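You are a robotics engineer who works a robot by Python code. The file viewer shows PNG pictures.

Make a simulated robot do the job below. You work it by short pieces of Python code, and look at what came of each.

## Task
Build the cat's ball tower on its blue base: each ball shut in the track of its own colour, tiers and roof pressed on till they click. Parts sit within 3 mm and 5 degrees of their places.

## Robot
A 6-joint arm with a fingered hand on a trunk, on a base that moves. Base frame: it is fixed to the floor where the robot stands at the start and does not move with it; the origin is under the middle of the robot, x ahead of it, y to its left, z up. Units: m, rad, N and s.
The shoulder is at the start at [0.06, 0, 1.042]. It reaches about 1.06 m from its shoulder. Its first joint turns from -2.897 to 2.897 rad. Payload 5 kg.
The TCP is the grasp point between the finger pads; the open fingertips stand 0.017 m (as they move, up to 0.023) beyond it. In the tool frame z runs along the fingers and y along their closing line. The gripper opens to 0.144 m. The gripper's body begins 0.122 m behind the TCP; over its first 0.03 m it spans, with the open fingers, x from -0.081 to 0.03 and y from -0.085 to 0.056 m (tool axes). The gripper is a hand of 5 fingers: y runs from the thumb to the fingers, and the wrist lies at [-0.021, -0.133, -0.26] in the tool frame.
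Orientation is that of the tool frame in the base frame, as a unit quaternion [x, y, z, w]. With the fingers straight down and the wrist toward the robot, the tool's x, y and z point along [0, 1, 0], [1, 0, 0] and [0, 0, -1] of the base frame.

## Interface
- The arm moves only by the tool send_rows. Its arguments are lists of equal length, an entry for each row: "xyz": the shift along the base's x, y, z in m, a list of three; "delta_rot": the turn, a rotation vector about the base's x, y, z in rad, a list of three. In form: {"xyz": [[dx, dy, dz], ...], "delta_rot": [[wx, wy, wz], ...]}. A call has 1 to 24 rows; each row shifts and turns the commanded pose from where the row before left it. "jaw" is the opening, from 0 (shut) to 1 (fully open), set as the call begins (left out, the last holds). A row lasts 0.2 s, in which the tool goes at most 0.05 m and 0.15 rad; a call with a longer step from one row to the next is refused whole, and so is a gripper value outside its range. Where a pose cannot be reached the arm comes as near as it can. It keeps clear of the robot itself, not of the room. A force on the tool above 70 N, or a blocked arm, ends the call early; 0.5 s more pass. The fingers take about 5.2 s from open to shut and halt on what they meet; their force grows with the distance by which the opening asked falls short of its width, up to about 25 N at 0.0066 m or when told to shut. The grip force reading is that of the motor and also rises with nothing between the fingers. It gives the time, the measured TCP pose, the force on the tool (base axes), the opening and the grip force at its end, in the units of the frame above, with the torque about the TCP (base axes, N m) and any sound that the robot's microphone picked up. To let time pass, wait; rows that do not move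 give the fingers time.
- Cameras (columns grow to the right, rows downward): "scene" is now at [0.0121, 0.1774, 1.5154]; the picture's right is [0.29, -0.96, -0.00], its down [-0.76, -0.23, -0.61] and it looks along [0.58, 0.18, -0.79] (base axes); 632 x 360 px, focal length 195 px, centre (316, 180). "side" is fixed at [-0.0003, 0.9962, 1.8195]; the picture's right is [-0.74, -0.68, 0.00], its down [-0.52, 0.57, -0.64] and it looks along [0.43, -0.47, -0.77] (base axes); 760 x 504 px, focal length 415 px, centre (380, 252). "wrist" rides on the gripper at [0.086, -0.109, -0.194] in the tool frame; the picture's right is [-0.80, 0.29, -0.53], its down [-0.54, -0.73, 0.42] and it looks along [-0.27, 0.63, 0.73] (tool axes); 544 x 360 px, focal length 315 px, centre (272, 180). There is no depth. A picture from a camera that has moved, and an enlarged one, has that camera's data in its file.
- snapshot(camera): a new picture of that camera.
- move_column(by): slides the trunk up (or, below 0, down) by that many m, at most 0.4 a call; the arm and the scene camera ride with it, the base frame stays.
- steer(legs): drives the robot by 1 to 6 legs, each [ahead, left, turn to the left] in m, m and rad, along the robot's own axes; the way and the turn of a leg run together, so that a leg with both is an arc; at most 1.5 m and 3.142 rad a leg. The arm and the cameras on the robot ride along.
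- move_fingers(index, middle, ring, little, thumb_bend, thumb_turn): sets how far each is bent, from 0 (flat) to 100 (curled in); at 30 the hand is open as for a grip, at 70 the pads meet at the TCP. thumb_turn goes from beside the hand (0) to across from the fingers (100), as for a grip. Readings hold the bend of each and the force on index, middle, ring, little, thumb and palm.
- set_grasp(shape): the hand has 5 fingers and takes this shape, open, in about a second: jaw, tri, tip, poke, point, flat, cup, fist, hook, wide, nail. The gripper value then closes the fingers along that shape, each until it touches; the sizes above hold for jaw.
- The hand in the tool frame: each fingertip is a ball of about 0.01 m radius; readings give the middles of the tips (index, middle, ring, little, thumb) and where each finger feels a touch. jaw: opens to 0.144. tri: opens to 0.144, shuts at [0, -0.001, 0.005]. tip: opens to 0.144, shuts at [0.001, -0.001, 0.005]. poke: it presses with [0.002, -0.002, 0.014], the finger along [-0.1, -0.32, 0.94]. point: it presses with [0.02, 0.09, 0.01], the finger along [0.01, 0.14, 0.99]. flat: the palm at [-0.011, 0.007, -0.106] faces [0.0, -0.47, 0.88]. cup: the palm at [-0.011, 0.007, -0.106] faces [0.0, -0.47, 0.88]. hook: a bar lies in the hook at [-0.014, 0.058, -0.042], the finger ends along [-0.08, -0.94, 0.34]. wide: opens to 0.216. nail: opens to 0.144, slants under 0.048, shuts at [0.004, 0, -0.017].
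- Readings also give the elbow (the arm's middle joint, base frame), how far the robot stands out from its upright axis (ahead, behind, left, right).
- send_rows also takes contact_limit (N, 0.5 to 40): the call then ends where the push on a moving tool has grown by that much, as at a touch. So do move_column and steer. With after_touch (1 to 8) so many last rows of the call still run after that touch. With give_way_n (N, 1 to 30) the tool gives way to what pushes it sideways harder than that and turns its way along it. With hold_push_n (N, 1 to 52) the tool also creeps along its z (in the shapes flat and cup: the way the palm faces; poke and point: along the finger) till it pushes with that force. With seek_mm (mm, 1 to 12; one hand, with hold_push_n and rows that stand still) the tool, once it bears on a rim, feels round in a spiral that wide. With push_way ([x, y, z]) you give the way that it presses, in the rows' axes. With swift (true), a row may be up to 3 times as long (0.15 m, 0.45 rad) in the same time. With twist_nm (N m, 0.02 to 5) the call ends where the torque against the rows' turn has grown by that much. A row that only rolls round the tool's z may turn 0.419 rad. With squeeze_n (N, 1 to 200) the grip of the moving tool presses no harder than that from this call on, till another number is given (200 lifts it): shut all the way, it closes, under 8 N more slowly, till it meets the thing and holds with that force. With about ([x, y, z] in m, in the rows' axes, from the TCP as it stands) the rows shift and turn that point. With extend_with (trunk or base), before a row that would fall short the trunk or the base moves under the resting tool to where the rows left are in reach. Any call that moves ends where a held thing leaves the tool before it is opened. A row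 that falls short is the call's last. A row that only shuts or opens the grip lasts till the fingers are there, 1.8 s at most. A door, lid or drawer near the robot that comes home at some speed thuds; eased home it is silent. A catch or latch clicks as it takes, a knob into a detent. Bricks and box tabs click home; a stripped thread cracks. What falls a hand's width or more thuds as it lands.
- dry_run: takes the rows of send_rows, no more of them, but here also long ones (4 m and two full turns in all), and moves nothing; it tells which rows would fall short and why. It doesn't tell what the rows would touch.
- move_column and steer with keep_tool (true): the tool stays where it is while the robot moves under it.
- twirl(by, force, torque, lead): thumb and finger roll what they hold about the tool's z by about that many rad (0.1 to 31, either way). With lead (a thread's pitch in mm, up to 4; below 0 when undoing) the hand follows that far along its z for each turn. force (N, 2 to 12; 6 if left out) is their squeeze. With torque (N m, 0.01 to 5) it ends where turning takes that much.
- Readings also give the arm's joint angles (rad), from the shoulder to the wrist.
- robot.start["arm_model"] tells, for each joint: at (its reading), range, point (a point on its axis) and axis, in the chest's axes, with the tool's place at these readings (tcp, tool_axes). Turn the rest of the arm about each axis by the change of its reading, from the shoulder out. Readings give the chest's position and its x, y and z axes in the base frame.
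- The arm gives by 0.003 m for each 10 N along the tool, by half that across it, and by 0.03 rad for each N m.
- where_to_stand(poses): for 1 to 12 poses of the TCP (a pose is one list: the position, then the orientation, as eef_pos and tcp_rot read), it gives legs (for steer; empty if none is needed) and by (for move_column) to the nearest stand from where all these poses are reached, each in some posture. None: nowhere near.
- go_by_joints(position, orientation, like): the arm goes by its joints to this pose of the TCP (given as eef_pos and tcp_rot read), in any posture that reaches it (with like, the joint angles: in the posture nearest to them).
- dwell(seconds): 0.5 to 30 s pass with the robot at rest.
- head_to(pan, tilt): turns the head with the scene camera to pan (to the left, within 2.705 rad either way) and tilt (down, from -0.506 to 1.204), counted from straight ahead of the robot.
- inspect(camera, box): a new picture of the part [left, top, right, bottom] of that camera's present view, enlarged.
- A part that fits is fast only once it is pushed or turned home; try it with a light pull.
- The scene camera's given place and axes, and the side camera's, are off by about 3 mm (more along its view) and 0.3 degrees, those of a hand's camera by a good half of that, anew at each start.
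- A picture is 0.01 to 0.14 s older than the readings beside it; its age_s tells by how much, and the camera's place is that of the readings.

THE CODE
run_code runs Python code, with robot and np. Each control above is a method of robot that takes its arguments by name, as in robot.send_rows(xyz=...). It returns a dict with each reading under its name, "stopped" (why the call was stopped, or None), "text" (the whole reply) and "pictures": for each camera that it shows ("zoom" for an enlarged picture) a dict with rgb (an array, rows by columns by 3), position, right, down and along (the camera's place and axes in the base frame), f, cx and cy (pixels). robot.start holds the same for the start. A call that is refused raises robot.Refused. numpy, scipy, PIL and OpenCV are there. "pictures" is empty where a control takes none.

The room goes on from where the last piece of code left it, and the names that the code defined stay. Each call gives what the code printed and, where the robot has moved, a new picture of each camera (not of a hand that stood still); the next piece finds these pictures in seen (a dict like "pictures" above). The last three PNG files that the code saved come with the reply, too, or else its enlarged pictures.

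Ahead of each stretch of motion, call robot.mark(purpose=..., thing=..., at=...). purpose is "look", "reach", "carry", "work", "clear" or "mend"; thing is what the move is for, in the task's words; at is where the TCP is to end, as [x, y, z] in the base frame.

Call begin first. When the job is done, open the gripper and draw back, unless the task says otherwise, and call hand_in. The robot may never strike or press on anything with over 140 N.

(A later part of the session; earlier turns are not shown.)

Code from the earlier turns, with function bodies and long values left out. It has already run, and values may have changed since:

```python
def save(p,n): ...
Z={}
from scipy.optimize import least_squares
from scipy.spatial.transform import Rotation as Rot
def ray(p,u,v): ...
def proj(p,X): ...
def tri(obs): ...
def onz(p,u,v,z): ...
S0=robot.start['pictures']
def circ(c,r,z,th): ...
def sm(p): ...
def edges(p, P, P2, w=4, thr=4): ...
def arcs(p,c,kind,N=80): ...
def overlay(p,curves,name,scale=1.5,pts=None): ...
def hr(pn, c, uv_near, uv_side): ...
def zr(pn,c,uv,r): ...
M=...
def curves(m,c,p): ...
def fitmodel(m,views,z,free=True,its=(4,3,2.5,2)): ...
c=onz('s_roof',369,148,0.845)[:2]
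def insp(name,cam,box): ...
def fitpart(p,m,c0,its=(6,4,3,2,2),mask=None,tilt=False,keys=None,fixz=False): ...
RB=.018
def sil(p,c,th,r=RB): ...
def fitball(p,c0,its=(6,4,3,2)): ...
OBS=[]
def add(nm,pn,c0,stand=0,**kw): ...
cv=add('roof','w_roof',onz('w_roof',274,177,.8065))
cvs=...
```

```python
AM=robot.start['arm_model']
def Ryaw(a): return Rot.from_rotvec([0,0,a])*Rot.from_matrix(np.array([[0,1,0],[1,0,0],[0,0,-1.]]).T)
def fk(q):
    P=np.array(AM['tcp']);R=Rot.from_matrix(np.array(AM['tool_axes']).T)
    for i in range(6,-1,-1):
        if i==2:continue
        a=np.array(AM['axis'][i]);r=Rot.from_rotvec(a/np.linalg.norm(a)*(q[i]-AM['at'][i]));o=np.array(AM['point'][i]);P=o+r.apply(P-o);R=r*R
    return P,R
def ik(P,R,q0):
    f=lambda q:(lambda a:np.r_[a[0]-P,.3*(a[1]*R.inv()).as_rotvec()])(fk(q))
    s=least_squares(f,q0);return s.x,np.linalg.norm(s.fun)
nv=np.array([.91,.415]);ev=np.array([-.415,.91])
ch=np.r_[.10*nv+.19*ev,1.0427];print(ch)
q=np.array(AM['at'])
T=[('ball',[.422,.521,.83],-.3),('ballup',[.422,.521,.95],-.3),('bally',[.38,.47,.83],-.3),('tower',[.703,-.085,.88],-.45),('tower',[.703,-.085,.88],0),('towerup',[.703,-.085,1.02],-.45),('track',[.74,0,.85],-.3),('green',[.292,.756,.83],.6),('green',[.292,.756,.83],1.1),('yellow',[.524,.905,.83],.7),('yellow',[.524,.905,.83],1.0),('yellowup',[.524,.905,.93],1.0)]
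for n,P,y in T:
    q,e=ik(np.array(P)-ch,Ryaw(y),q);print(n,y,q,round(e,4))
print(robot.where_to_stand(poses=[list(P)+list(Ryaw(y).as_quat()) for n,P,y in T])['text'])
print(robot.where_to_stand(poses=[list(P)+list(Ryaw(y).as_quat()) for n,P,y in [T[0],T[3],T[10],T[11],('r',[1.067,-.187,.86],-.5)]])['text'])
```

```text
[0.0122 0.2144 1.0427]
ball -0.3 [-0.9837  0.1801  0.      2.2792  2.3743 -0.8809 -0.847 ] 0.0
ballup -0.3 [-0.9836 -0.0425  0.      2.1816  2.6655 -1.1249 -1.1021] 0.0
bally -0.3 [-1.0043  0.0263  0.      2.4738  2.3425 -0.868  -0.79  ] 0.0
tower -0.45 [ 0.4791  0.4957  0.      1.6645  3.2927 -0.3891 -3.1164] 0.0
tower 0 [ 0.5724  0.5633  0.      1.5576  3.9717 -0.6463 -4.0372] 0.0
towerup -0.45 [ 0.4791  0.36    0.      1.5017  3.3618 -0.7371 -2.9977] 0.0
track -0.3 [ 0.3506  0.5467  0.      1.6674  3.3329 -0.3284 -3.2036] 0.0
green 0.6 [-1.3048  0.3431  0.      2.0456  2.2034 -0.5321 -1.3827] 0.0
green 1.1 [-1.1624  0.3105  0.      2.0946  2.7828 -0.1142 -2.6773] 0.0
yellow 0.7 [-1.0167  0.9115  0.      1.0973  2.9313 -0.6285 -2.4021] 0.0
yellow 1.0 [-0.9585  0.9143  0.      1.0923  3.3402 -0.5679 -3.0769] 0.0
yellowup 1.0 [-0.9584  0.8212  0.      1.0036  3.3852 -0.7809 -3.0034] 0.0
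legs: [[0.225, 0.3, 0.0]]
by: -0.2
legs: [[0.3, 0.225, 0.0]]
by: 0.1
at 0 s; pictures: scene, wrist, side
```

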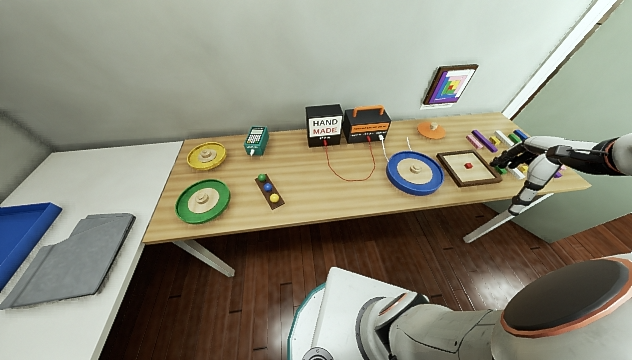

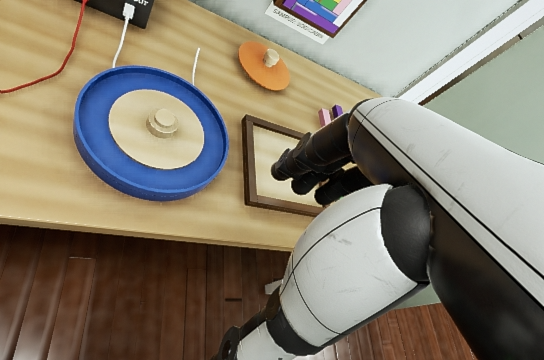

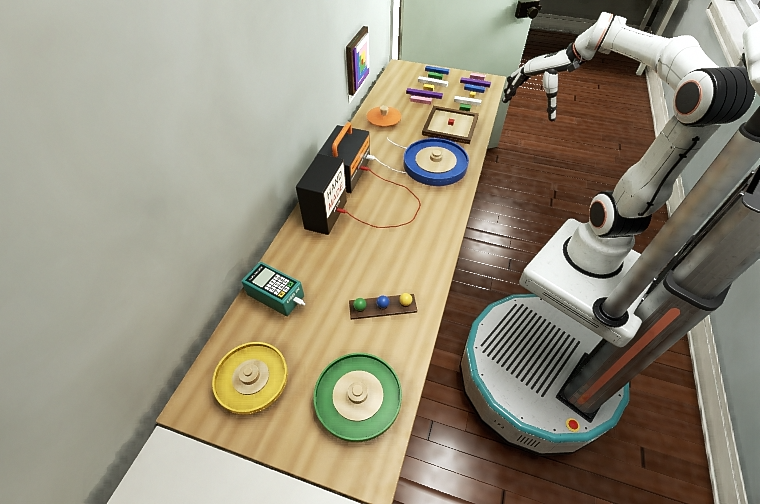

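```python
def simpath(ch,W,q=None):
    q=np.array(AM['at']) if q is None else np.array(q);Q=[]
    for (a,ya),(b,yb) in zip(W[:-1],W[1:]):
        for t in np.linspace(0,1,10)[1:]:
            q,e=ik(np.array(a)*(1-t)+np.array(b)*t-ch,Ryaw(ya*(1-t)+yb*t),q);Q.append(np.r_[q,e])
        print('   ',b,yb,np.round(Q[-1],2))
    Q=np.array(Q);print(' min',np.round(Q.min(0),2),'max',np.round(Q.max(0),2))
for dz in (0,-.15):
    c=ch+[0,0,dz];print(dz)
    simpath(c,[(c+[.469,-.222,.038],0),([.422,.521,.93],-.2),([.422,.521,.83],-.2),([.422,.521,.93],-.2),([.74,0,.85],-.45),([.74,0,.93],-.45),([.292,.756,.93],.7),([.292,.756,.83],.7),([.292,.756,.93],.7),([.703,-.085,.93],-.45),([.703,-.085,.88],-.45),([.524,.905,.93],.8),([.524,.905,.83],.8),([.524,.905,.98],.8)])
# joint fit: cameras' offsets, stand offsets, part centres and scales
def Rc(p): return np.array([p['right'],p['down'],p['along']]).T
def ba(OBS,verbose=True,known=()):
    global CAL,POS,STAND,SC
    names=sorted({o['nm'] for o in OBS});kinds=sorted({('ball' if n.startswith('b_') else n.split('@')[0]) for n in names});cams=['side','scene','wrist'];cur=max(o['stand'] for o in OBS)
    kd=lambda n:'ball' if n.startswith('b_') else n.split('@')[0]
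    x0=np.concatenate([np.mean([o['x'] for o in OBS if o['nm']==n],0) for n in names]+[np.zeros(18+len(kinds)+3*cur)])
    def un(x):
        i=3*len(names);return dict(zip(names,x[:i].reshape(-1,3))),dict(zip(cams,x[i:i+18].reshape(3,6))),dict(zip(kinds,x[i+18:i+18+len(kinds)])),np.r_[x[i+18+len(kinds):],0,0,0].reshape(-1,3)
    def one(o,X,C,S,B):
        p=Z[o['pn']];c=C[p['cam']];R=Rc(p);v=(o['x']-p['position'])*(1+S[kd(o['nm'])]);D=np.linalg.norm(v)
        Y=p['position']+R@c[:3]+Rot.from_rotvec(R@c[3:]).apply(v)
        b=B[0 if p['cam']=='side' else o['stand']];Y=Rot.from_rotvec([0,0,b[2]]).apply(Y)+[b[0],b[1],0]
        return Y-X[o['nm']],v/D,D
    def res(x):
        X,C,S,B=un(x);r=[]
        for o in OBS:
            e,u,D=one(o,X,C,S,B);al=e@u
            r+=[(e-al*u)/(.0003+.0004*D),[al/(.0004+D*{'ball':.005,'roof':.003}.get(kd(o['nm']),.0015))]]
        for k,c in C.items(): r.append(c/np.array([.003,.003,.005,.0052,.0052,.0052])/(.6 if k=='wrist' else 1))
        r.append(np.array(list(S.values()))/.005);r.append((B/[.01,.01,.015]).ravel())
        for n,P,s in known:r.append((X[n]-P)/np.array(s))
        r.append([(X['green'][2]-X['yellow'][2])/.0003,(X['b_g'][2]-X['b_b'][2])/.0003,(X['b_y'][2]-X['b_b'][2])/.0003])
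        return np.concatenate(r)
    s=least_squares(res,x0,x_scale=.001,loss='soft_l1');POS,CAL,SC,STAND=un(s.x)
    sd=np.sqrt(np.diag(np.linalg.pinv(s.jac.T@s.jac)))
    if verbose:
        for i,n in enumerate(names):print(n,POS[n],'+-',sd[3*i:3*i+3])
        print(CAL,{k:round(float(v),4) for k,v in SC.items()},STAND,'cost',round(s.cost,1))
        print([(o['nm'],o['pn'],np.round(one(o,POS,CAL,SC,STAND)[0]*1000,1).tolist()) for o in OBS[-8:]])
ba(OBS)
```

```text
0
    [0.422, 0.521, 0.93] -0.2 [-0.97 -0.04 -0.    2.24 -1.09  0.99  1.43  0.  ]
    [0.422, 0.521, 0.83] -0.2 [-0.97  0.15 -0.    2.31 -1.26  0.8   1.81  0.  ]
    [0.422, 0.521, 0.93] -0.2 [-0.97 -0.04 -0.    2.24 -1.09  0.99  1.43  0.  ]
    [0.74, 0, 0.85] -0.45 [ 0.32  0.54 -0.    1.68 -0.37  0.34  0.29  0.  ]
    [0.74, 0, 0.93] -0.45 [ 0.32  0.44 -0.    1.62 -0.32  0.52  0.14  0.  ]
    [0.292, 0.756, 0.93] 0.7 [-1.28  0.16 -0.    2.   -0.87  0.61  0.96  0.  ]
    [0.292, 0.756, 0.83] 0.7 [-1.28  0.33 -0.    2.07 -1.2   0.44  1.43  0.  ]
    [0.292, 0.756, 0.93] 0.7 [-1.28  0.16  0.    2.   -0.87  0.61  0.96  0.  ]
    [0.703, -0.085, 0.93] -0.45 [ 0.48  0.44 -0.    1.62 -0.09  0.51 -0.19  0.  ]
    [0.703, -0.085, 0.88] -0.45 [ 0.48  0.5  -0.    1.66 -0.05  0.39 -0.17  0.  ]
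    [0.524, 0.905, 0.93] 0.8 [-1.    0.81 -0.    1.02 -0.39  0.79  0.1   0.  ]
    [0.524, 0.905, 0.83] 0.8 [-1.    0.91 -0.    1.1  -0.4   0.59  0.22  0.  ]
    [0.524, 0.905, 0.98] 0.8 [-1.    0.79 -0.    0.93 -0.41  0.92  0.03  0.  ]
 min [-1.28 -0.56 -0.    0.93 -1.26  0.28 -1.06  0.  ] max [0.59 0.91 0.   2.47 0.22 0.99 1.81 0.  ]
-0.15
    [0.422, 0.521, 0.93] -0.2 [-0.97 -0.19 -0.    2.   -1.03  1.35  1.01  0.  ]
    [0.422, 0.521, 0.83] -0.2 [-0.97 -0.11 -0.    2.17 -1.05  1.11  1.28  0.  ]
    [0.422, 0.521, 0.93] -0.2 [-0.97 -0.19 -0.    2.   -1.03  1.35  1.01  0.  ]
    [0.74, 0, 0.85] -0.45 [ 0.32  0.38 -0.    1.53 -0.32  0.7   0.05  0.  ]
    [0.74, 0, 0.93] -0.45 [ 0.32  0.34 -0.    1.38 -0.36  0.91 -0.05  0.  ]
    [0.292, 0.756, 0.93] 0.7 [-1.28  0.03 -0.    1.77 -0.72  0.97  0.54  0.  ]
    [0.292, 0.756, 0.83] 0.7 [-1.28  0.1  -0.    1.94 -0.78  0.73  0.8   0.  ]
    [0.292, 0.756, 0.93] 0.7 [-1.28  0.03 -0.    1.77 -0.72  0.97  0.54  0.  ]
    [0.703, -0.085, 0.93] -0.45 [ 0.48  0.34 -0.    1.39 -0.21  0.9  -0.28  0.  ]
    [0.703, -0.085, 0.88] -0.45 [ 0.48  0.35 -0.    1.48 -0.17  0.76 -0.24  0.  ]
    [0.524, 0.905, 0.93] 0.8 [-1.    0.83 -0.    0.62 -0.48  1.24 -0.12  0.  ]
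    [0.524, 0.905, 0.83] 0.8 [-1.    0.79 -0.    0.93 -0.41  0.92  0.03  0.  ]
    [0.524, 0.905, 0.98] 0.8 [-1.    0.99 -0.    0.21 -0.58  1.55 -0.26  0.  ]
 min [-1.28 -0.59 -0.    0.04 -1.05  0.67 -1.05  0.  ] max [0.59 1.1  0.   2.3  0.19 1.63 1.28 0.  ]
b_b [0.4196 0.5264 0.8245] +- [0.0028 0.0027 0.003 ]
b_g [0.4618 0.5764 0.8245] +- [0.0029 0.0028 0.003 ]
b_y [0.3774 0.4764 0.8245] +- [0.0027 0.0026 0.003 ]
blue [ 0.7024 -0.0837  0.8526] +- [0.0028 0.0025 0.0031]
green [0.2872 0.7617 0.8484] +- [0.003  0.0029 0.0034]
roof [ 1.0606 -0.1826  0.8069] +- [0.0042 0.0033 0.0039]
yellow [0.5176 0.9108 0.8484] +- [0.0036 0.0032 0.0034]
{'side': array([-0.0004,  0.0017, -0.0024, -0.0053,  0.001 , -0.0011]), 'scene': array([-0.0003,  0.0019, -0.    ,  0.0004, -0.0074,  0.0054]), 'wrist': array([ 0.001 , -0.0005,  0.0007,  0.0004,  0.0015,  0.0006])} {'ball': 0.0049, 'blue': 0.0, 'green': -0.0031, 'roof': -0.0038, 'yellow': -0.0046} [[0. 0. 0.]] cost 5.7
[('roof', 'c_roof', [-1.1, 0.6, 0.6]), ('roof', 'w_roof', [1.3, -0.1, -0.8]), ('b_g', 's_balls', [1.1, -0.9, -2.3]), ('b_g', 'c_balls', [-0.6, -0.5, 0.9]), ('b_b', 's_balls', [1.1, -1.2, -2.7]), ('b_b', 'c_balls', [-2.2, -1.9, 3.8]), ('b_y', 's_balls', [-0.2, 0.2, 0.3]), ('b_y', 'c_balls', [-1.5, -1.3, 3.0])]
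at 0 s; pictures: none, as the robot has not moved
```

```python
def show(r,keys=('stopped','clock','eef_pos','tcp_rot','ft_force','moment','gripper_width','finger_force','bend','finger forces','fingertips','joint angles','chest position','robot x, y, heading')):
    global last
    last=r;print(r['text'])
robot.mark(purpose='reach',thing='blue ball',at=[.42,.526,.83])
r=robot.steer(legs=[[.012,.215,0]]);show(r)
r=robot.set_grasp(shape='tri');show(r)
```

```text
clock: 1.7
eef_pos: [0.4818, -0.0178, 1.0808]
tcp_rot: [0.706, 0.709, -0.001, 0.0]
ft_force: [-0.2, -0.5, 0.1]
moment: [0.02, -0.04, -0.01]
gripper_width: 0.1438
finger_force: 0.1
shape: jaw
bend: [30.0, 30.0, 30.0, 30.0, 30.0, 97.0]
finger forces: [0.1, 0.0, 0.0, 0.0, 0.1, 0.0]
fingertips: [[0.0087, 0.0811, 0.0046], [-0.0166, 0.0822, 0.0059], [-0.0389, 0.083, 0.0], [-0.0602, 0.0801, -0.0262], [-0.0003, -0.0832, 0.0017]]
joint angles: [0.726, -0.223, 0.0, 2.023, 0.248, 1.056, -1.25]
elbow: [0.0432, 0.232, 1.3956]
trunk travel left (down, up): [-0.451, 0.139]
robot x, y, heading: [0.0132, 0.208, 0.006]
stands out: [0.576, 0.319, 0.319, 0.319]
chest position: [0.0119, 0.2047, 1.0424]
chest axes: [[1.0, 0.0041, -0.0002], [-0.0041, 1.0, 0.0006], [0.0003, -0.0006, 1.0]]
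head pan, tilt: [0.293, 0.913]
clock: 2.6
eef_pos: [0.4807, -0.0166, 1.0802]
tcp_rot: [0.706, 0.708, 0.0, 0.0]
ft_force: [0.5, 0.7, -0.4]
moment: [-0.02, -0.02, 0.0]
gripper_width: 0.1424
finger_force: 0.1
shape: tri
bend: [31.0, 30.0, 93.0, 92.0, 31.0, 97.0]
finger forces: [0.1, 0.1, 0.1, 0.0, 0.0, 0.1]
fingertips: [[0.012, 0.081, 0.005], [-0.0137, 0.0827, 0.0059], [-0.0348, -0.0099, -0.0739], [-0.0523, -0.0109, -0.0796], [-0.0003, -0.0832, 0.0017]]
joint angles: [0.726, -0.225, 0.0, 2.023, 0.248, 1.056, -1.25]
elbow: [0.0432, 0.232, 1.3956]
trunk travel left (down, up): [-0.451, 0.139]
robot x, y, heading: [0.0133, 0.2083, 0.006]
stands out: [0.576, 0.319, 0.319, 0.319]
chest position: [0.0125, 0.205, 1.0421]
chest axes: [[1.0, 0.0041, -0.0003], [-0.0041, 1.0, 0.0001], [0.0003, -0.0001, 1.0]]
head pan, tilt: [0.293, 0.913]
at 3 s; pictures: scene, wrist, side
```

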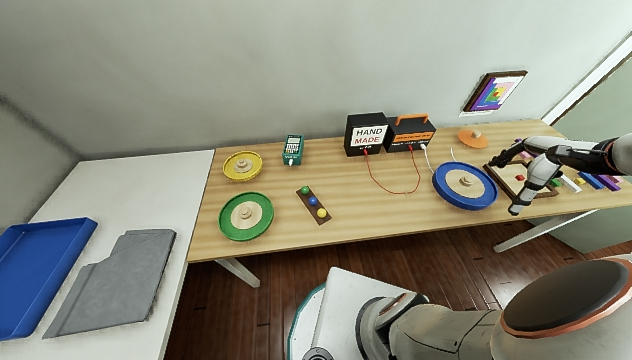

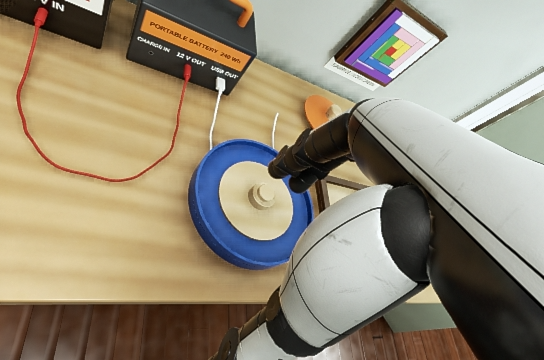

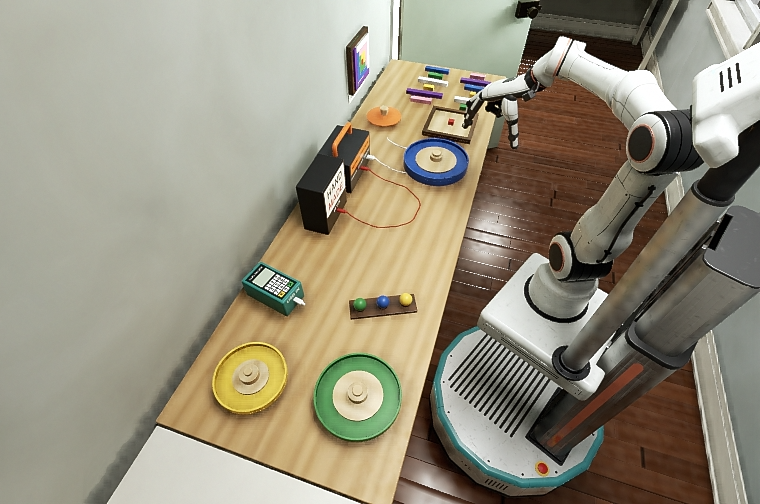

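```python
cnt=[0];STN=1
def raw(p,X):
    # where an uncorrected picture shows the true point X
    c=CAL[p['cam']];R=Rc(p);X=np.array(X,float)
    if p['cam']=='side':
        b=STAND[0];X=Rot.from_rotvec([0,0,-b[2]]).apply(X-[b[0],b[1],0])
    return p['position']+Rot.from_rotvec(-R@c[3:]).apply(X-p['position']-R@c[:3])
def cor(p,x):
    c=CAL[p['cam']];R=Rc(p);Y=p['position']+R@c[:3]+Rot.from_rotvec(R@c[3:]).apply(np.array(x)-p['position'])
    if p['cam']=='side':
        b=STAND[0];Y=Rot.from_rotvec([0,0,b[2]]).apply(Y)+[b[0],b[1],0]
    return Y
def zoom(cam,X,rad,name=None):
    p=dict(seen[cam]);p['cam']=cam;x=raw(p,X);H,W=p['rgb'].shape[:2]
    th=np.linspace(0,6.28,30);uv=np.r_[proj(p,circ(x,rad,x[2]+min(.01,rad),th)),proj(p,circ(x,rad,x[2]-min(.04,rad),th))]
    lo=uv.min(0)-4;hi=uv.max(0)+4;c=(lo+hi)/2;h=max((hi-lo)[1]/2,(hi-lo)[0]/2*H/W,H/14);h=min(h,H/2);w=h*W/H
    c=np.clip(c,[w,h],[W-w,H-h]);cnt[0]+=1;name=name or f'{cam}{cnt[0]}'
    insp(name,cam,[c[0]-w,c[1]-h,c[0]+w,c[1]+h]);return name
def look(nm,cam,X=None,rec=True,out=None,**kw):
    X=POS[nm] if X is None else X;ball=nm.startswith('b_');m=None if ball else M[nm.split('@')[0]]
    pn=zoom(cam,X,.03 if ball else max(v[0] for v in m.values())+.008);p=Z[pn];kw.setdefault('its',(24,16,10,6,4,3,2,2))
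    best=None
    for d in ([0,0,0],[.004,0,0],[-.004,0,0],[0,.004,0],[0,-.004,0]):
        x,q,cv=fitball(p,raw(p,X)+d,its=kw['its']) if ball else fitpart(p,m,raw(p,X)+d,**kw)
        sc=q[1]/(.3+q[0])
        if best is None or sc>best[0]:best=(sc,x,q,cv)
    _,x,q,cv=best
    if rec:OBS.append(dict(nm=nm,pn=pn,x=x[:3],stand=STN))
    print(nm,pn,'raw',x,'cor',cor(p,x[:3]),q)
    if out:overlay(p,cv,out)
    return cor(p,x[:3])
for nm in ['blue','green','yellow','roof','b_g','b_b','b_y']: look(nm,'scene',out='o1.png' if nm=='yellow' else None)
look('blue','wrist',out='o2.png')
ba(OBS)
```

```text
blue scene1 raw [ 0.7055 -0.0911  0.8598] cor [ 0.7026 -0.0852  0.853 ] (0.26, 681)
green scene2 raw [0.2917 0.7551 0.8446] cor [0.2886 0.761  0.8461] (0.25, 714)
yellow scene3 raw [0.5242 0.9061 0.8417] cor [0.5209 0.9121 0.8441] (0.25, 700)
roof scene4 raw [ 1.0664 -0.1919  0.8135] cor [ 1.0634 -0.1855  0.8049] (0.25, 140)
b_g scene5 raw [0.4617 0.567  0.8306] cor [0.4585 0.573  0.8301] (0.23, 68)
b_b scene6 raw [0.3752 0.5    0.9073] cor [0.3723 0.5053 0.9064] (0.56, 53)
b_y scene7 raw [0.3791 0.4682 0.8294] cor [0.376  0.4742 0.8282] (0.01, 72)
blue wrist8 raw [ 0.7041 -0.0841  0.8531] cor [ 0.7056 -0.0854  0.8538] (0.24, 645)
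b_b [0.4207 0.5229 0.8241] +- [0.0026 0.0024 0.003 ]
b_g [0.4629 0.5738 0.8241] +- [0.0028 0.0023 0.003 ]
b_y [0.3788 0.4737 0.8241] +- [0.0026 0.0023 0.003 ]
blue [ 0.7045 -0.085   0.8541] +- [0.0028 0.0025 0.003 ]
green [0.288  0.7587 0.8474] +- [0.0028 0.0024 0.0033]
roof [ 1.0636 -0.1839  0.8075] +- [0.0041 0.0034 0.0038]
yellow [0.5178 0.9081 0.8473] +- [0.0033 0.0027 0.0033]
{'side': array([-0.0008,  0.0026, -0.0018, -0.0043,  0.0015, -0.0029]), 'scene': array([-0.    ,  0.0011,  0.0006, -0.0003, -0.0069,  0.0028]), 'wrist': array([ 0.0011, -0.0003,  0.0001,  0.0009,  0.0009,  0.0043])} {'ball': 0.0062, 'blue': -0.0008, 'green': -0.0031, 'roof': -0.0031, 'yellow': -0.0055} [[ 0.0018 -0.0026  0.0013]
 [ 0.      0.      0.    ]] cost 35.1
[('blue', 'scene1', [-0.7, 0.0, 0.3]), ('green', 'scene2', [0.1, 0.2, 0.1]), ('yellow', 'scene3', [0.5, 0.5, -0.6]), ('roof', 'scene4', [-1.5, 0.6, 0.7]), ('b_g', 'scene5', [-0.9, -0.2, 1.4]), ('b_b', 'scene6', [-45.5, -17.4, 78.3]), ('b_y', 'scene7', [0.2, 0.3, -0.4]), ('blue', 'wrist8', [0.4, 0.2, 0.4])]
at 3 s; pictures: o1.png, o2.png
```

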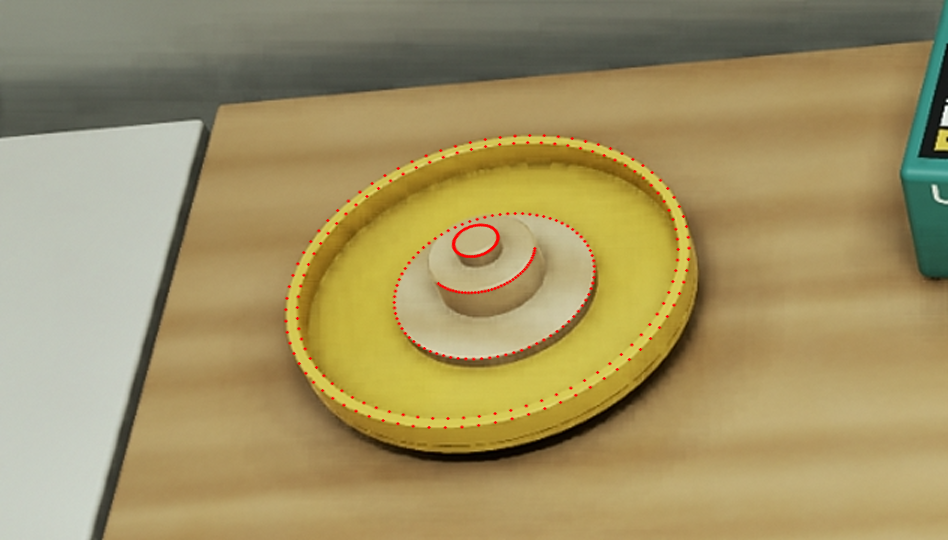

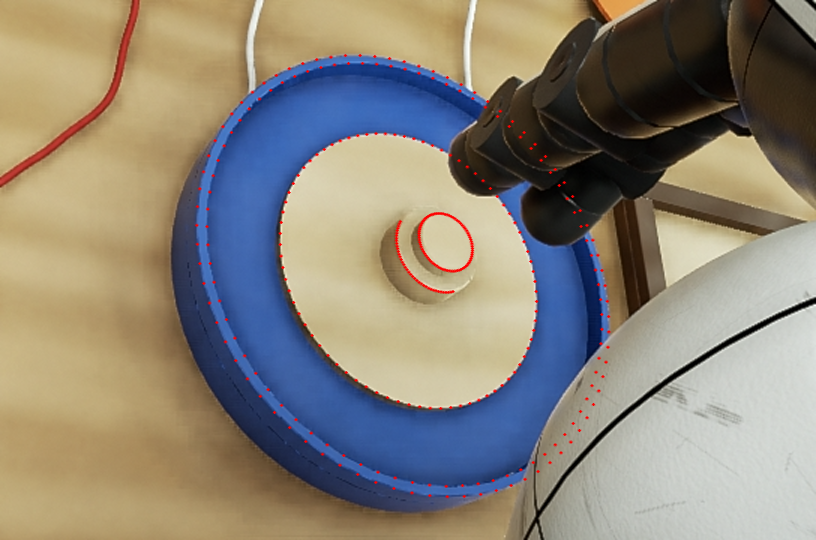

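```python
OBS[:]=[o for o in OBS if o['pn']!='scene6'];look('b_b','scene',its=(10,6,4,3,2));ba(OBS,False);print(POS['b_b'])
from scipy.spatial.transform import Slerp
def plan(W,yaw=None,R1=None,vmax=.046,acc=.016,blend=.05,rot_span=(0,1)):
    P0=np.array(last['eef_pos'],float);R0=Rot.from_quat(last['tcp_rot'])
    R1=R1 if R1 is not None else (Ryaw(yaw) if yaw is not None else R0)
    W=[P0]+[np.array(w,float) for w in W];pts=[W[0]]
    for a,b,c in zip(W[:-2],W[1:-1],W[2:]):
        la,lc=np.linalg.norm(a-b),np.linalg.norm(c-b)
        A=b+(a-b)/la*min(blend,la*.5);C=b+(c-b)/lc*min(blend,lc*.5)
        pts+=[(1-t)**2*A+2*t*(1-t)*b+t*t*C for t in np.linspace(0,1,12)]
    pts=np.array(pts+[W[-1]]);s=np.r_[0,np.cumsum(np.linalg.norm(np.diff(pts,axis=0),axis=1))];L=s[-1]
    w=(R1*R0.inv()).as_rotvec()
    for n in range(1,80):
        k=np.arange(1,n+1);v=np.minimum(vmax,acc*np.minimum(k,n+1-k))
        if v.sum()<L:continue
        u=np.r_[0,np.cumsum(v)/v.sum()];g=np.clip((u-rot_span[0])/(rot_span[1]-rot_span[0]),0,1)
        if np.linalg.norm(w)*np.diff(g).max()<=.14:break
    P=np.stack([np.interp(u*L,s,pts[:,i]) for i in range(3)],1)
    return np.diff(P,axis=0),np.diff(g)[:,None]*w
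def brief(r):
    global last
    last=r;R=Rot.from_quat(r['tcp_rot']);e=(R*Ryaw(0).inv()).as_rotvec()
    print('t',r['clock'],'stop',r['stopped'],'pos',r['eef_pos'],'yaw',round(e[2],3),'z-axis',R.apply([0,0,1]),'F',r['ft_force'],'M',r['moment'],'w',r['gripper_width'],'ff',r['finger_force'],r['finger forces'])
    print('  tips',[r['fingertips'][i] for i in (0,1,4)],'q',r['joint angles'],'chest',r['chest position'])
    known=('clock','eef_pos','tcp_rot','ft_force','moment','gripper_width','finger_force','shape','bend','finger forces','fingertips','joint angles','elbow','trunk travel','robot x','stands out','chest','head pan')
    for l in r['text'].split('\n'):
        if not l.startswith(known):print('  >>',l)
def go(W,yaw=None,R1=None,vmax=.046,acc=.016,blend=.05,rot_span=(0,1),check=True,**kw):
    d,w=plan(W,yaw,R1,vmax,acc,blend,rot_span)
    if check:
        t=robot.dry_run(xyz=d[:24].tolist(),delta_rot=w[:24].tolist())['text'];print(len(d),'rows; dry:',t[:300])
    for i in range(0,len(d),24):
        r=robot.send_rows(xyz=d[i:i+24].tolist(),delta_rot=w[i:i+24].tolist(),**kw);brief(r)
        if r['stopped']:break
    return r
B=POS['b_b']
d,w=plan([B+[0,-.03,.11],B+[0,0,.06]],-.3,blend=.12);print(len(d),robot.dry_run(xyz=d.tolist(),delta_rot=w.tolist()))
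```

```text
b_b scene9 raw [0.4202 0.5176 0.8308] cor [0.4178 0.5229 0.8297] (0.01, 71)
[0.4208 0.5243 0.8242]
15 {'stopped': None, 'text': 'every row is in reach\nfingertips at the last pose, as now bent (base frame): [[0.503, 0.511, 0.879], [0.496, 0.487, 0.879], [0.402, 0.493, 0.959], [0.395, 0.478, 0.965], [0.342, 0.548, 0.882]]', 'every row is in reach': '', 'fingertips at the last pose, as now bent (base frame)': [[0.503, 0.511, 0.879], [0.496, 0.487, 0.879], [0.402, 0.493, 0.959], [0.395, 0.478, 0.965], [0.342, 0.548, 0.882]], 'pictures': {}}
at 3 s; pictures: scene, wrist, side, 033_zoom.png
```

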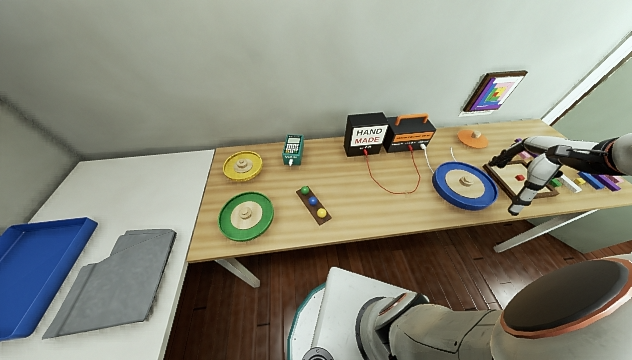

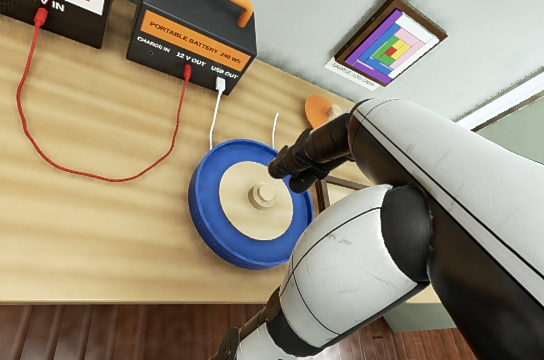

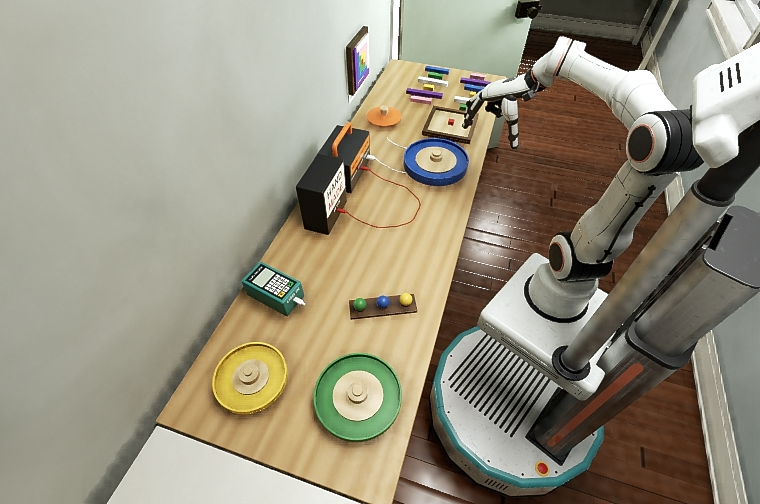

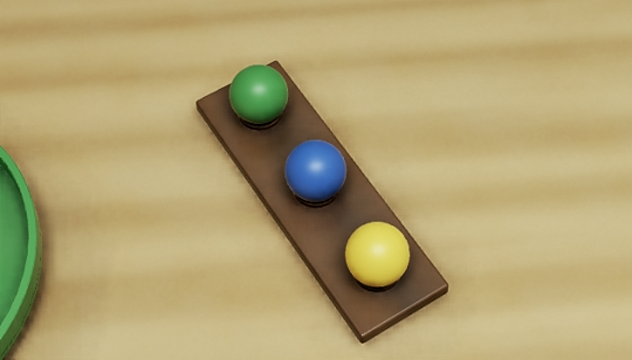

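```python
robot.mark(purpose='reach',thing='blue ball',at=(B+[0,0,.01]).tolist())
r=go([[.5,.25,1.0],B+[0,-.01,.11],B+[0,0,.06]],-.25,blend=.15,jaw=.42,check=False)
```

```text
t 6.1 stop None pos [0.4209, 0.5242, 0.8851] yaw -0.248 z-axis [-0.0028  0.0004 -1.    ] F [-0.3, -0.2, -0.2] M [0.02, 0.01, -0.01] w 0.0595 ff 0.2 [0.1, 0.1, 0.1, 0.0, 0.0, 0.0]
  tips [[0.0119, 0.0402, 0.0059], [-0.0135, 0.0402, 0.0056], [0.0004, -0.0408, 0.0049]] q [-0.99, 0.07, 0.0, 2.238, -1.145, 0.958, 1.613] chest [0.0132, 0.2063, 1.0407]
  >> joints allow a turn about the tool's z of: [2.793, -0.698]
at 6 s; pictures: scene, wrist, side
```

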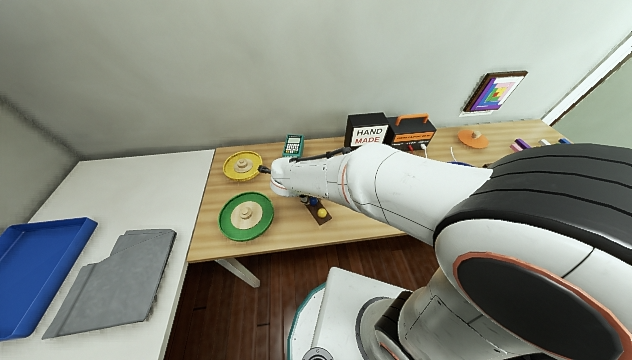

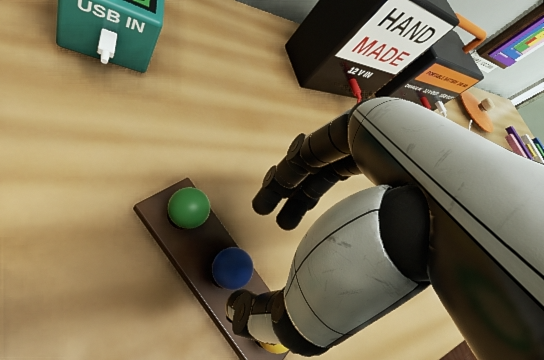

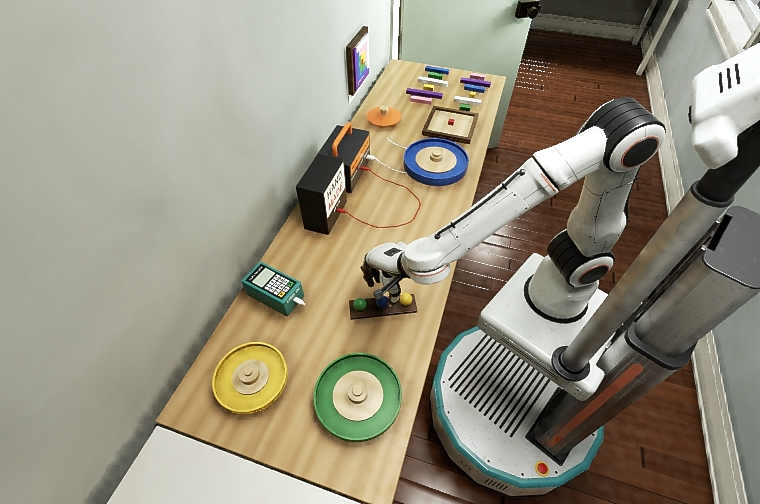

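```python
look('b_b','wrist',its=(16,10,6,4,3,2),out='o1.png');look('b_g','wrist',its=(16,10,6,4,3,2))
ba(OBS)
def tipsW():
    R=Rot.from_quat(last['tcp_rot']);return np.array(last['eef_pos'])+R.apply(np.array(last['fingertips']))
p=insp('wt','wrist',[160,170,400,335]);th=np.linspace(0,6.28,40)
overlay(p,[sil(p,raw(p,t),th,.01) for t in tipsW()[[0,1,4]]],'o2.png',2)
```

```text
b_b wrist10 raw [0.419  0.5214 0.8262] cor [0.4199 0.521  0.8267] (0.24, 70)
b_g wrist11 raw [0.4606 0.5715 0.8271] cor [0.4617 0.571  0.8278] (0.18, 71)
b_b [0.4184 0.5227 0.8278] +- [0.002  0.0019 0.0024]
b_g [0.4605 0.5725 0.8278] +- [0.002  0.0018 0.0024]
b_y [0.3767 0.4728 0.8278] +- [0.0021 0.0019 0.0024]
blue [ 0.7011 -0.083   0.8571] +- [0.0024 0.0022 0.0027]
green [0.2864 0.7568 0.8507] +- [0.0021 0.0019 0.0027]
roof [ 1.059  -0.1817  0.8103] +- [0.0038 0.003  0.0036]
yellow [0.5151 0.9058 0.8507] +- [0.0022 0.002  0.0027]
{'side': array([ 0.0008,  0.0004,  0.0004, -0.005 ,  0.0026, -0.0042]), 'scene': array([ 0.0012,  0.0013, -0.0002, -0.0004, -0.008 ,  0.0029]), 'wrist': array([-0.0003, -0.0002, -0.0021,  0.0005,  0.0015,  0.0046])} {'ball': 0.0016, 'blue': -0.0053, 'green': -0.0069, 'roof': -0.0071, 'yellow': -0.0094} [[ 0.0019 -0.0014  0.0011]
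 [ 0.      0.      0.    ]] cost 11.4
[('yellow', 'scene3', [0.4, 0.3, -0.6]), ('roof', 'scene4', [-1.2, 0.5, 0.4]), ('b_g', 'scene5', [-1.2, -0.3, 1.4]), ('b_y', 'scene7', [0.1, 0.2, -0.4]), ('blue', 'wrist8', [0.4, 0.2, 0.2]), ('b_b', 'scene9', [-0.6, -0.1, 1.3]), ('b_b', 'wrist10', [0.0, -0.2, -0.4]), ('b_g', 'wrist11', [-0.1, 0.0, 0.7])]
at 6 s; pictures: o1.png, o2.png
```

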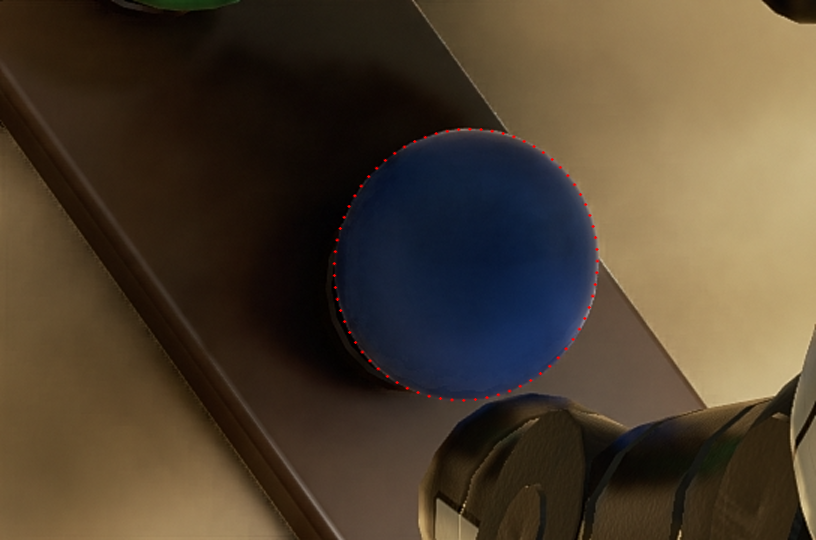

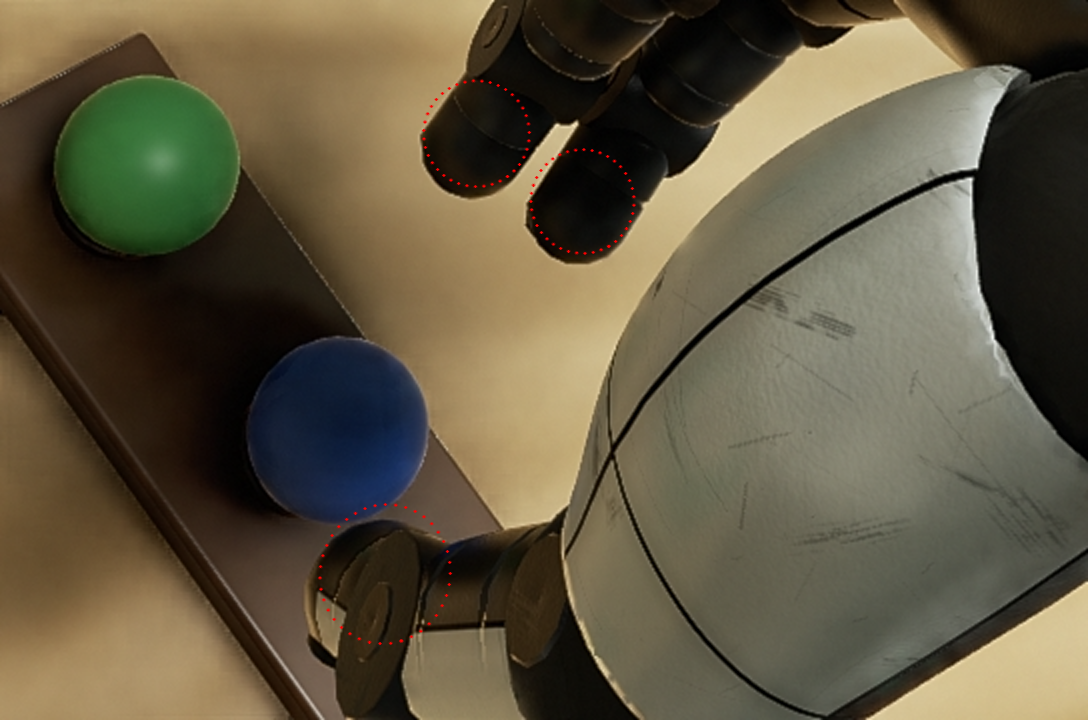

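```python
import inspect as _i
TIPOBS=[(Z['wt'],tipsW()[0],(474/2,143/2)),(Z['wt'],tipsW()[1],(580/2,209/2))]
def ba(OBS,verbose=True,known=()):
    global CAL,POS,STAND,SC
    names=sorted({o['nm'] for o in OBS});kd=lambda n:'ball' if n.startswith('b_') else n.split('@')[0]
    kinds=sorted({kd(n) for n in names});cams=['side','scene','wrist'];cur=max(o['stand'] for o in OBS)
    x0=np.concatenate([np.mean([o['x'] for o in OBS if o['nm']==n],0) for n in names]+[np.zeros(18+len(kinds)+3*cur)])
    def un(x):
        i=3*len(names);return dict(zip(names,x[:i].reshape(-1,3))),dict(zip(cams,x[i:i+18].reshape(3,6))),dict(zip(kinds,x[i+18:i+18+len(kinds)])),np.r_[x[i+18+len(kinds):],0,0,0].reshape(-1,3)
    def one(o,X,C,S,B):
        p=Z[o['pn']];c=C[p['cam']];R=Rc(p);v=(o['x']-p['position'])*(1+S[kd(o['nm'])]);D=np.linalg.norm(v)
        Y=p['position']+R@c[:3]+Rot.from_rotvec(R@c[3:]).apply(v)
        b=B[0 if p['cam']=='side' else o['stand']];Y=Rot.from_rotvec([0,0,b[2]]).apply(Y)+[b[0],b[1],0]
        return Y-X[o['nm']],v/D,D
    def res(x):
        X,C,S,B=un(x);r=[]
        for o in OBS:
            e,u,D=one(o,X,C,S,B);al=e@u
            r+=[(e-al*u)/(.0003+.0004*D),[al/(.0004+D*{'ball':.005,'roof':.003}.get(kd(o['nm']),.0015))]]
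        for p,T,uv in TIPOBS:
            c=C['wrist'];R=Rc(p);t=p['position']+Rot.from_rotvec(-R@c[3:]).apply(T-p['position']-R@c[:3]);r.append((proj(p,t)-uv)/p['f']*.26/.001)
        for k,c in C.items(): r.append(c/np.array([.003,.003,.005,.0052,.0052,.0052])/(.6 if k=='wrist' else 1))
        r.append(np.array(list(S.values()))/.005);r.append((B/[.01,.01,.015]).ravel())
        for n,P,s in known:r.append((X[n]-P)/np.array(s))
        r.append([(X['green'][2]-X['yellow'][2])/.0003,(X['b_g'][2]-X['b_b'][2])/.0003,(X['b_y'][2]-X['b_b'][2])/.0003])
        return np.concatenate(r)
    s=least_squares(res,x0,x_scale=.001,loss='soft_l1');POS,CAL,SC,STAND=un(s.x)
    sd=np.sqrt(np.diag(np.linalg.pinv(s.jac.T@s.jac)))
    if verbose:
        for i,n in enumerate(names):print(n,POS[n],'+-',sd[3*i:3*i+3])
        print(CAL,{k:round(float(v),4) for k,v in SC.items()},STAND,'cost',round(s.cost,1))
        print([(o['nm'],o['pn'],np.round(one(o,POS,CAL,SC,STAND)[0]*1000,1).tolist()) for o in OBS[-6:]])
ba(OBS)
def tcp_for(X,yaw,off): return np.array(X)-Ryaw(yaw).apply(off)
BOFF=np.array([-.0006,.001,.0045])
G=tcp_for(POS['b_b'],-.25,BOFF);print(G)
assert np.linalg.norm(G-[.419,.523,.832])<.004
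robot.mark(purpose='reach',thing='blue ball',at=G.tolist())
r=go([G],-.25,acc=.007,check=False)
Z0=[[0,0,0]]
r=robot.send_rows(xyz=Z0,delta_rot=Z0,jaw=0,squeeze_n=8);brief(r)
```

```text
b_b [0.4197 0.5228 0.8286] +- [0.0014 0.0014 0.0021]
b_g [0.4617 0.5726 0.8286] +- [0.0014 0.0013 0.0022]
b_y [0.378  0.473  0.8286] +- [0.0015 0.0014 0.0022]
blue [ 0.7024 -0.0826  0.8582] +- [0.0019 0.0016 0.0023]
green [0.2876 0.7568 0.8514] +- [0.0015 0.0015 0.0025]
roof [ 1.0603 -0.1812  0.8117] +- [0.0036 0.0026 0.0031]
yellow [0.5163 0.9058 0.8514] +- [0.0017 0.0016 0.0025]
{'side': array([ 0.0007,  0.0001,  0.0006, -0.0043,  0.002 , -0.004 ]), 'scene': array([ 0.0013,  0.0005,  0.0002,  0.0005, -0.0078,  0.0024]), 'wrist': array([-0.    , -0.0014, -0.002 ,  0.0013,  0.0021,  0.0046])} {'ball': 0.0013, 'blue': -0.0057, 'green': -0.0073, 'roof': -0.0074, 'yellow': -0.0097} [[ 0.002  -0.0013  0.0011]
 [ 0.      0.      0.    ]] cost 11.8
[('b_g', 'scene5', [-1.2, -0.3, 1.3]), ('b_y', 'scene7', [0.2, 0.2, -0.5]), ('blue', 'wrist8', [0.4, 0.2, 0.2]), ('b_b', 'scene9', [-0.6, -0.1, 1.2]), ('b_b', 'wrist10', [0.0, -0.2, -0.4]), ('b_g', 'wrist11', [-0.1, 0.0, 0.7])]
[0.4189 0.5236 0.8331]
t 8.1 stop None pos [0.4194, 0.5232, 0.8325] yaw -0.248 z-axis [-0.0019 -0.004  -1.    ] F [0.0, -0.6, -0.3] M [0.01, -0.01, 0.0] w 0.0595 ff 0.0 [0.0, 0.0, 0.0, 0.0, 0.0, 0.0]
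  tips [[0.0119, 0.0402, 0.0059], [-0.0135, 0.0402, 0.0056], [0.0004, -0.0408, 0.0049]] q [-0.995, 0.173, 0.0, 2.276, -1.232, 0.866, 1.803] chest [0.0132, 0.2063, 1.0407]
  >> joints allow a turn about the tool's z of: [2.793, -4.712]
t 10.4 stop None pos [0.4193, 0.5232, 0.8322] yaw -0.248 z-axis [-0.0019 -0.004  -1.    ] F [0.7, -0.8, 0.5] M [0.01, 0.01, -0.03] w 0.0283 ff 5.6 [2.8, 1.1, 0.1, 0.0, 4.3, 0.1]
  tips [[0.0128, 0.0223, 0.0056], [-0.0129, 0.0219, 0.0052], [0.0004, -0.0283, 0.0041]] q [-0.995, 0.175, 0.0, 2.276, -1.23, 0.866, 1.803] chest [0.0132, 0.2064, 1.0406]
  >> mean force: [-0.12, -0.03, -0.03]
  >> touch: [[0.0096, 0.0145, 0.004], [-0.0083, 0.0154, 0.0039], -, -, [-0.0003, -0.0181, 0.0029]]
  >> joints allow a turn about the tool's z of: [2.793, -4.712]
at 10 s; pictures: scene, wrist, side
```

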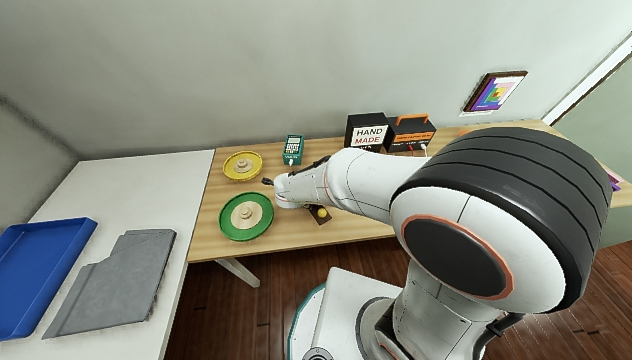

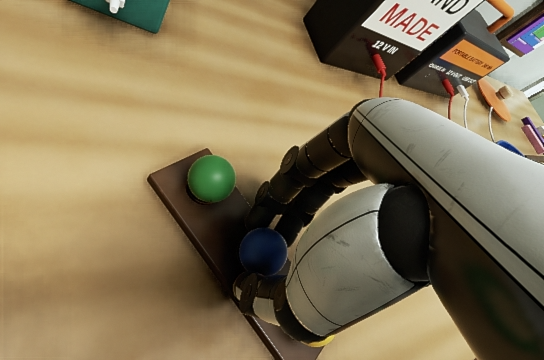

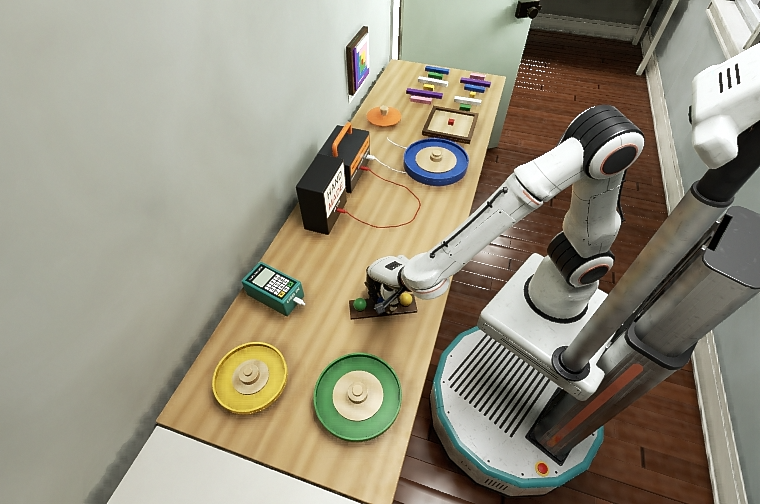

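```python
def intool(X): return Rot.from_quat(last['tcp_rot']).inv().apply(np.array(X)-last['eef_pos'])
X=look('b_b','wrist',its=(16,10,6,4,3,2),rec=False);print('ball in tool',intool(X));look('b_g','wrist',its=(16,10,6,4,3,2))
def trackpt(C,r,yaw,side=1):
    ph=yaw+side*(np.pi/2+.2);return np.array([C[0]+r*np.cos(ph),C[1]+r*np.sin(ph),C[2]-.019])
T=trackpt(POS['blue'],.095,-.25)+[0,0,.007];P=np.array(last['eef_pos']);print(T)
robot.mark(purpose='carry',thing='blue ball',at=T.tolist())
r=go([P+[0,0,.11],T+[0,0,.1],T+[0,0,.04]],-.25,blend=.07,acc=.012)
```

```text
b_b wrist12 raw [0.4167 0.5235 0.8293] cor [0.4171 0.5248 0.8316] (0.2, 61)
ball in tool [ 0.001  -0.0025  0.0006]
b_g wrist13 raw [0.4623 0.5731 0.8265] cor [0.4629 0.5742 0.829 ] (0.23, 71)
[0.7072 0.0123 0.8462]
19 rows; dry: every row is in reach
fingertips at the last pose, as now bent (base frame): [[0.732, 0.02, 0.881], [0.726, -0.006, 0.882], [0.689, -0.019, 0.971], [0.684, -0.034, 0.98], [0.681, 0.02, 0.883]]
t 15.4 stop None pos [0.7066, 0.0117, 0.8865] yaw -0.257 z-axis [ 0.0012 -0.0016 -1.    ] F [0.8, -0.1, -0.4] M [0.02, 0.0, 0.01] w 0.026 ff 5.3 [3.9, 1.8, 0.0, 0.0, 5.3, 0.0]
  tips [[0.0128, 0.0223, 0.0056], [-0.0129, 0.0219, 0.0052], [-0.0003, -0.0267, 0.0034]] q [0.349, 0.398, 0.0, 1.791, 0.084, 0.361, -0.328] chest [0.0129, 0.2043, 1.0414]
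  >> touch: [[0.0088, 0.0149, 0.0044], [-0.0079, 0.0152, 0.0042], -, -, [0.0008, -0.0187, 0.0031]]
  >> joints allow a turn about the tool's z of: [0.0, 0.0]
at 15 s; pictures: scene, wrist, side, 044_zoom.png, 045_zoom.png
```

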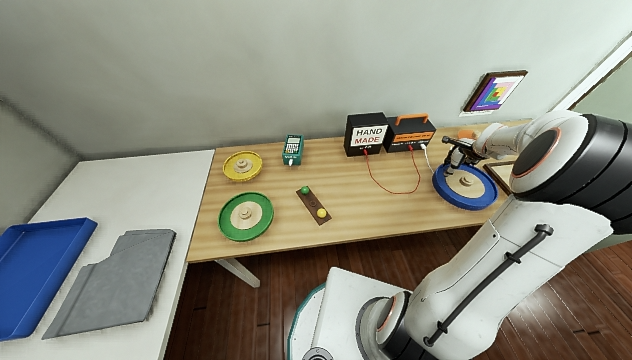

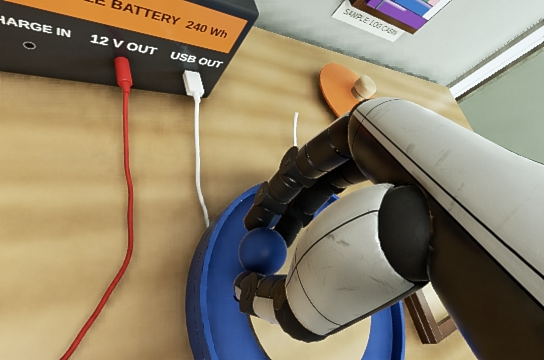

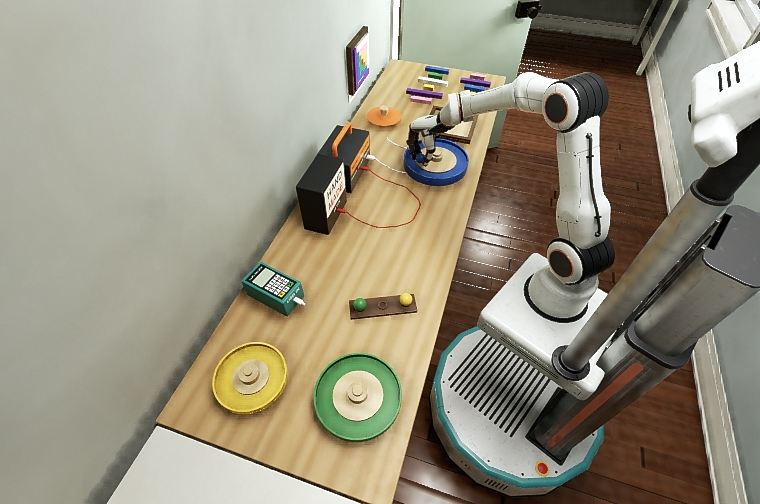

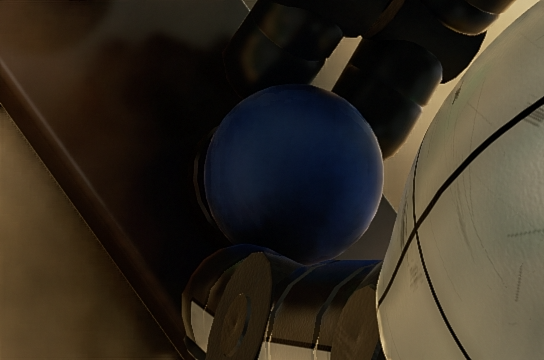

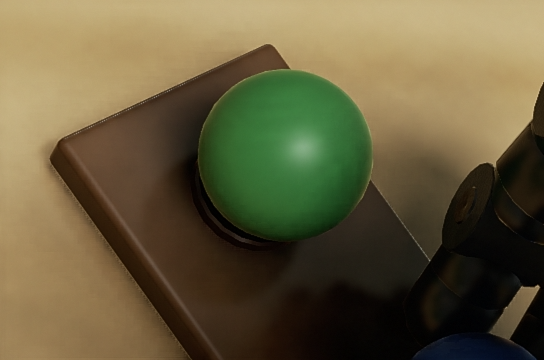

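```python
Xb=np.array(last['eef_pos'])+Rot.from_quat(last['tcp_rot']).apply([0,-.001,.0025])
X=look('b_b','wrist',X=Xb,its=(10,6,4,3,2),rec=False,out='o1.png');print('ball in tool',intool(X),Xb)
look('blue','wrist',its=(6,4,3,2,2),rec=False,out='o2.png')
look('blue','scene',its=(6,4,3,2,2),rec=False)
pn=zoom('side',Xb,.09);p=Z[pn];overlay(p,[sil(p,raw(p,Xb),th)]+[sil(p,raw(p,t),th,.01) for t in tipsW()[[0,1,4]]],'o3.png')
d,w=plan([T],-.25,acc=.006);print(robot.dry_run(xyz=d.tolist(),delta_rot=w.tolist())['text'])
```

```text
b_b wrist14 raw [0.7044 0.0127 0.8835] cor [0.7049 0.014  0.8858] (0.26, 61)
ball in tool [ 0.0018 -0.0023  0.0007] [0.7056 0.0119 0.884 ]
blue wrist15 raw [ 0.7009 -0.0834  0.8564] cor [ 0.7011 -0.0822  0.8586] (0.46, 231)
blue scene16 raw [ 0.7048 -0.0906  0.8606] cor [ 0.705  -0.085   0.8554] (0.25, 644)
every row is in reach
fingertips at the last pose, as now bent (base frame): [[0.733, 0.02, 0.84], [0.726, -0.005, 0.841], [0.694, -0.02, 0.939], [0.687, -0.036, 0.946], [0.682, 0.02, 0.842]]
at 15 s; pictures: scene, wrist, side, o1.png, o2.png, o3.png
```

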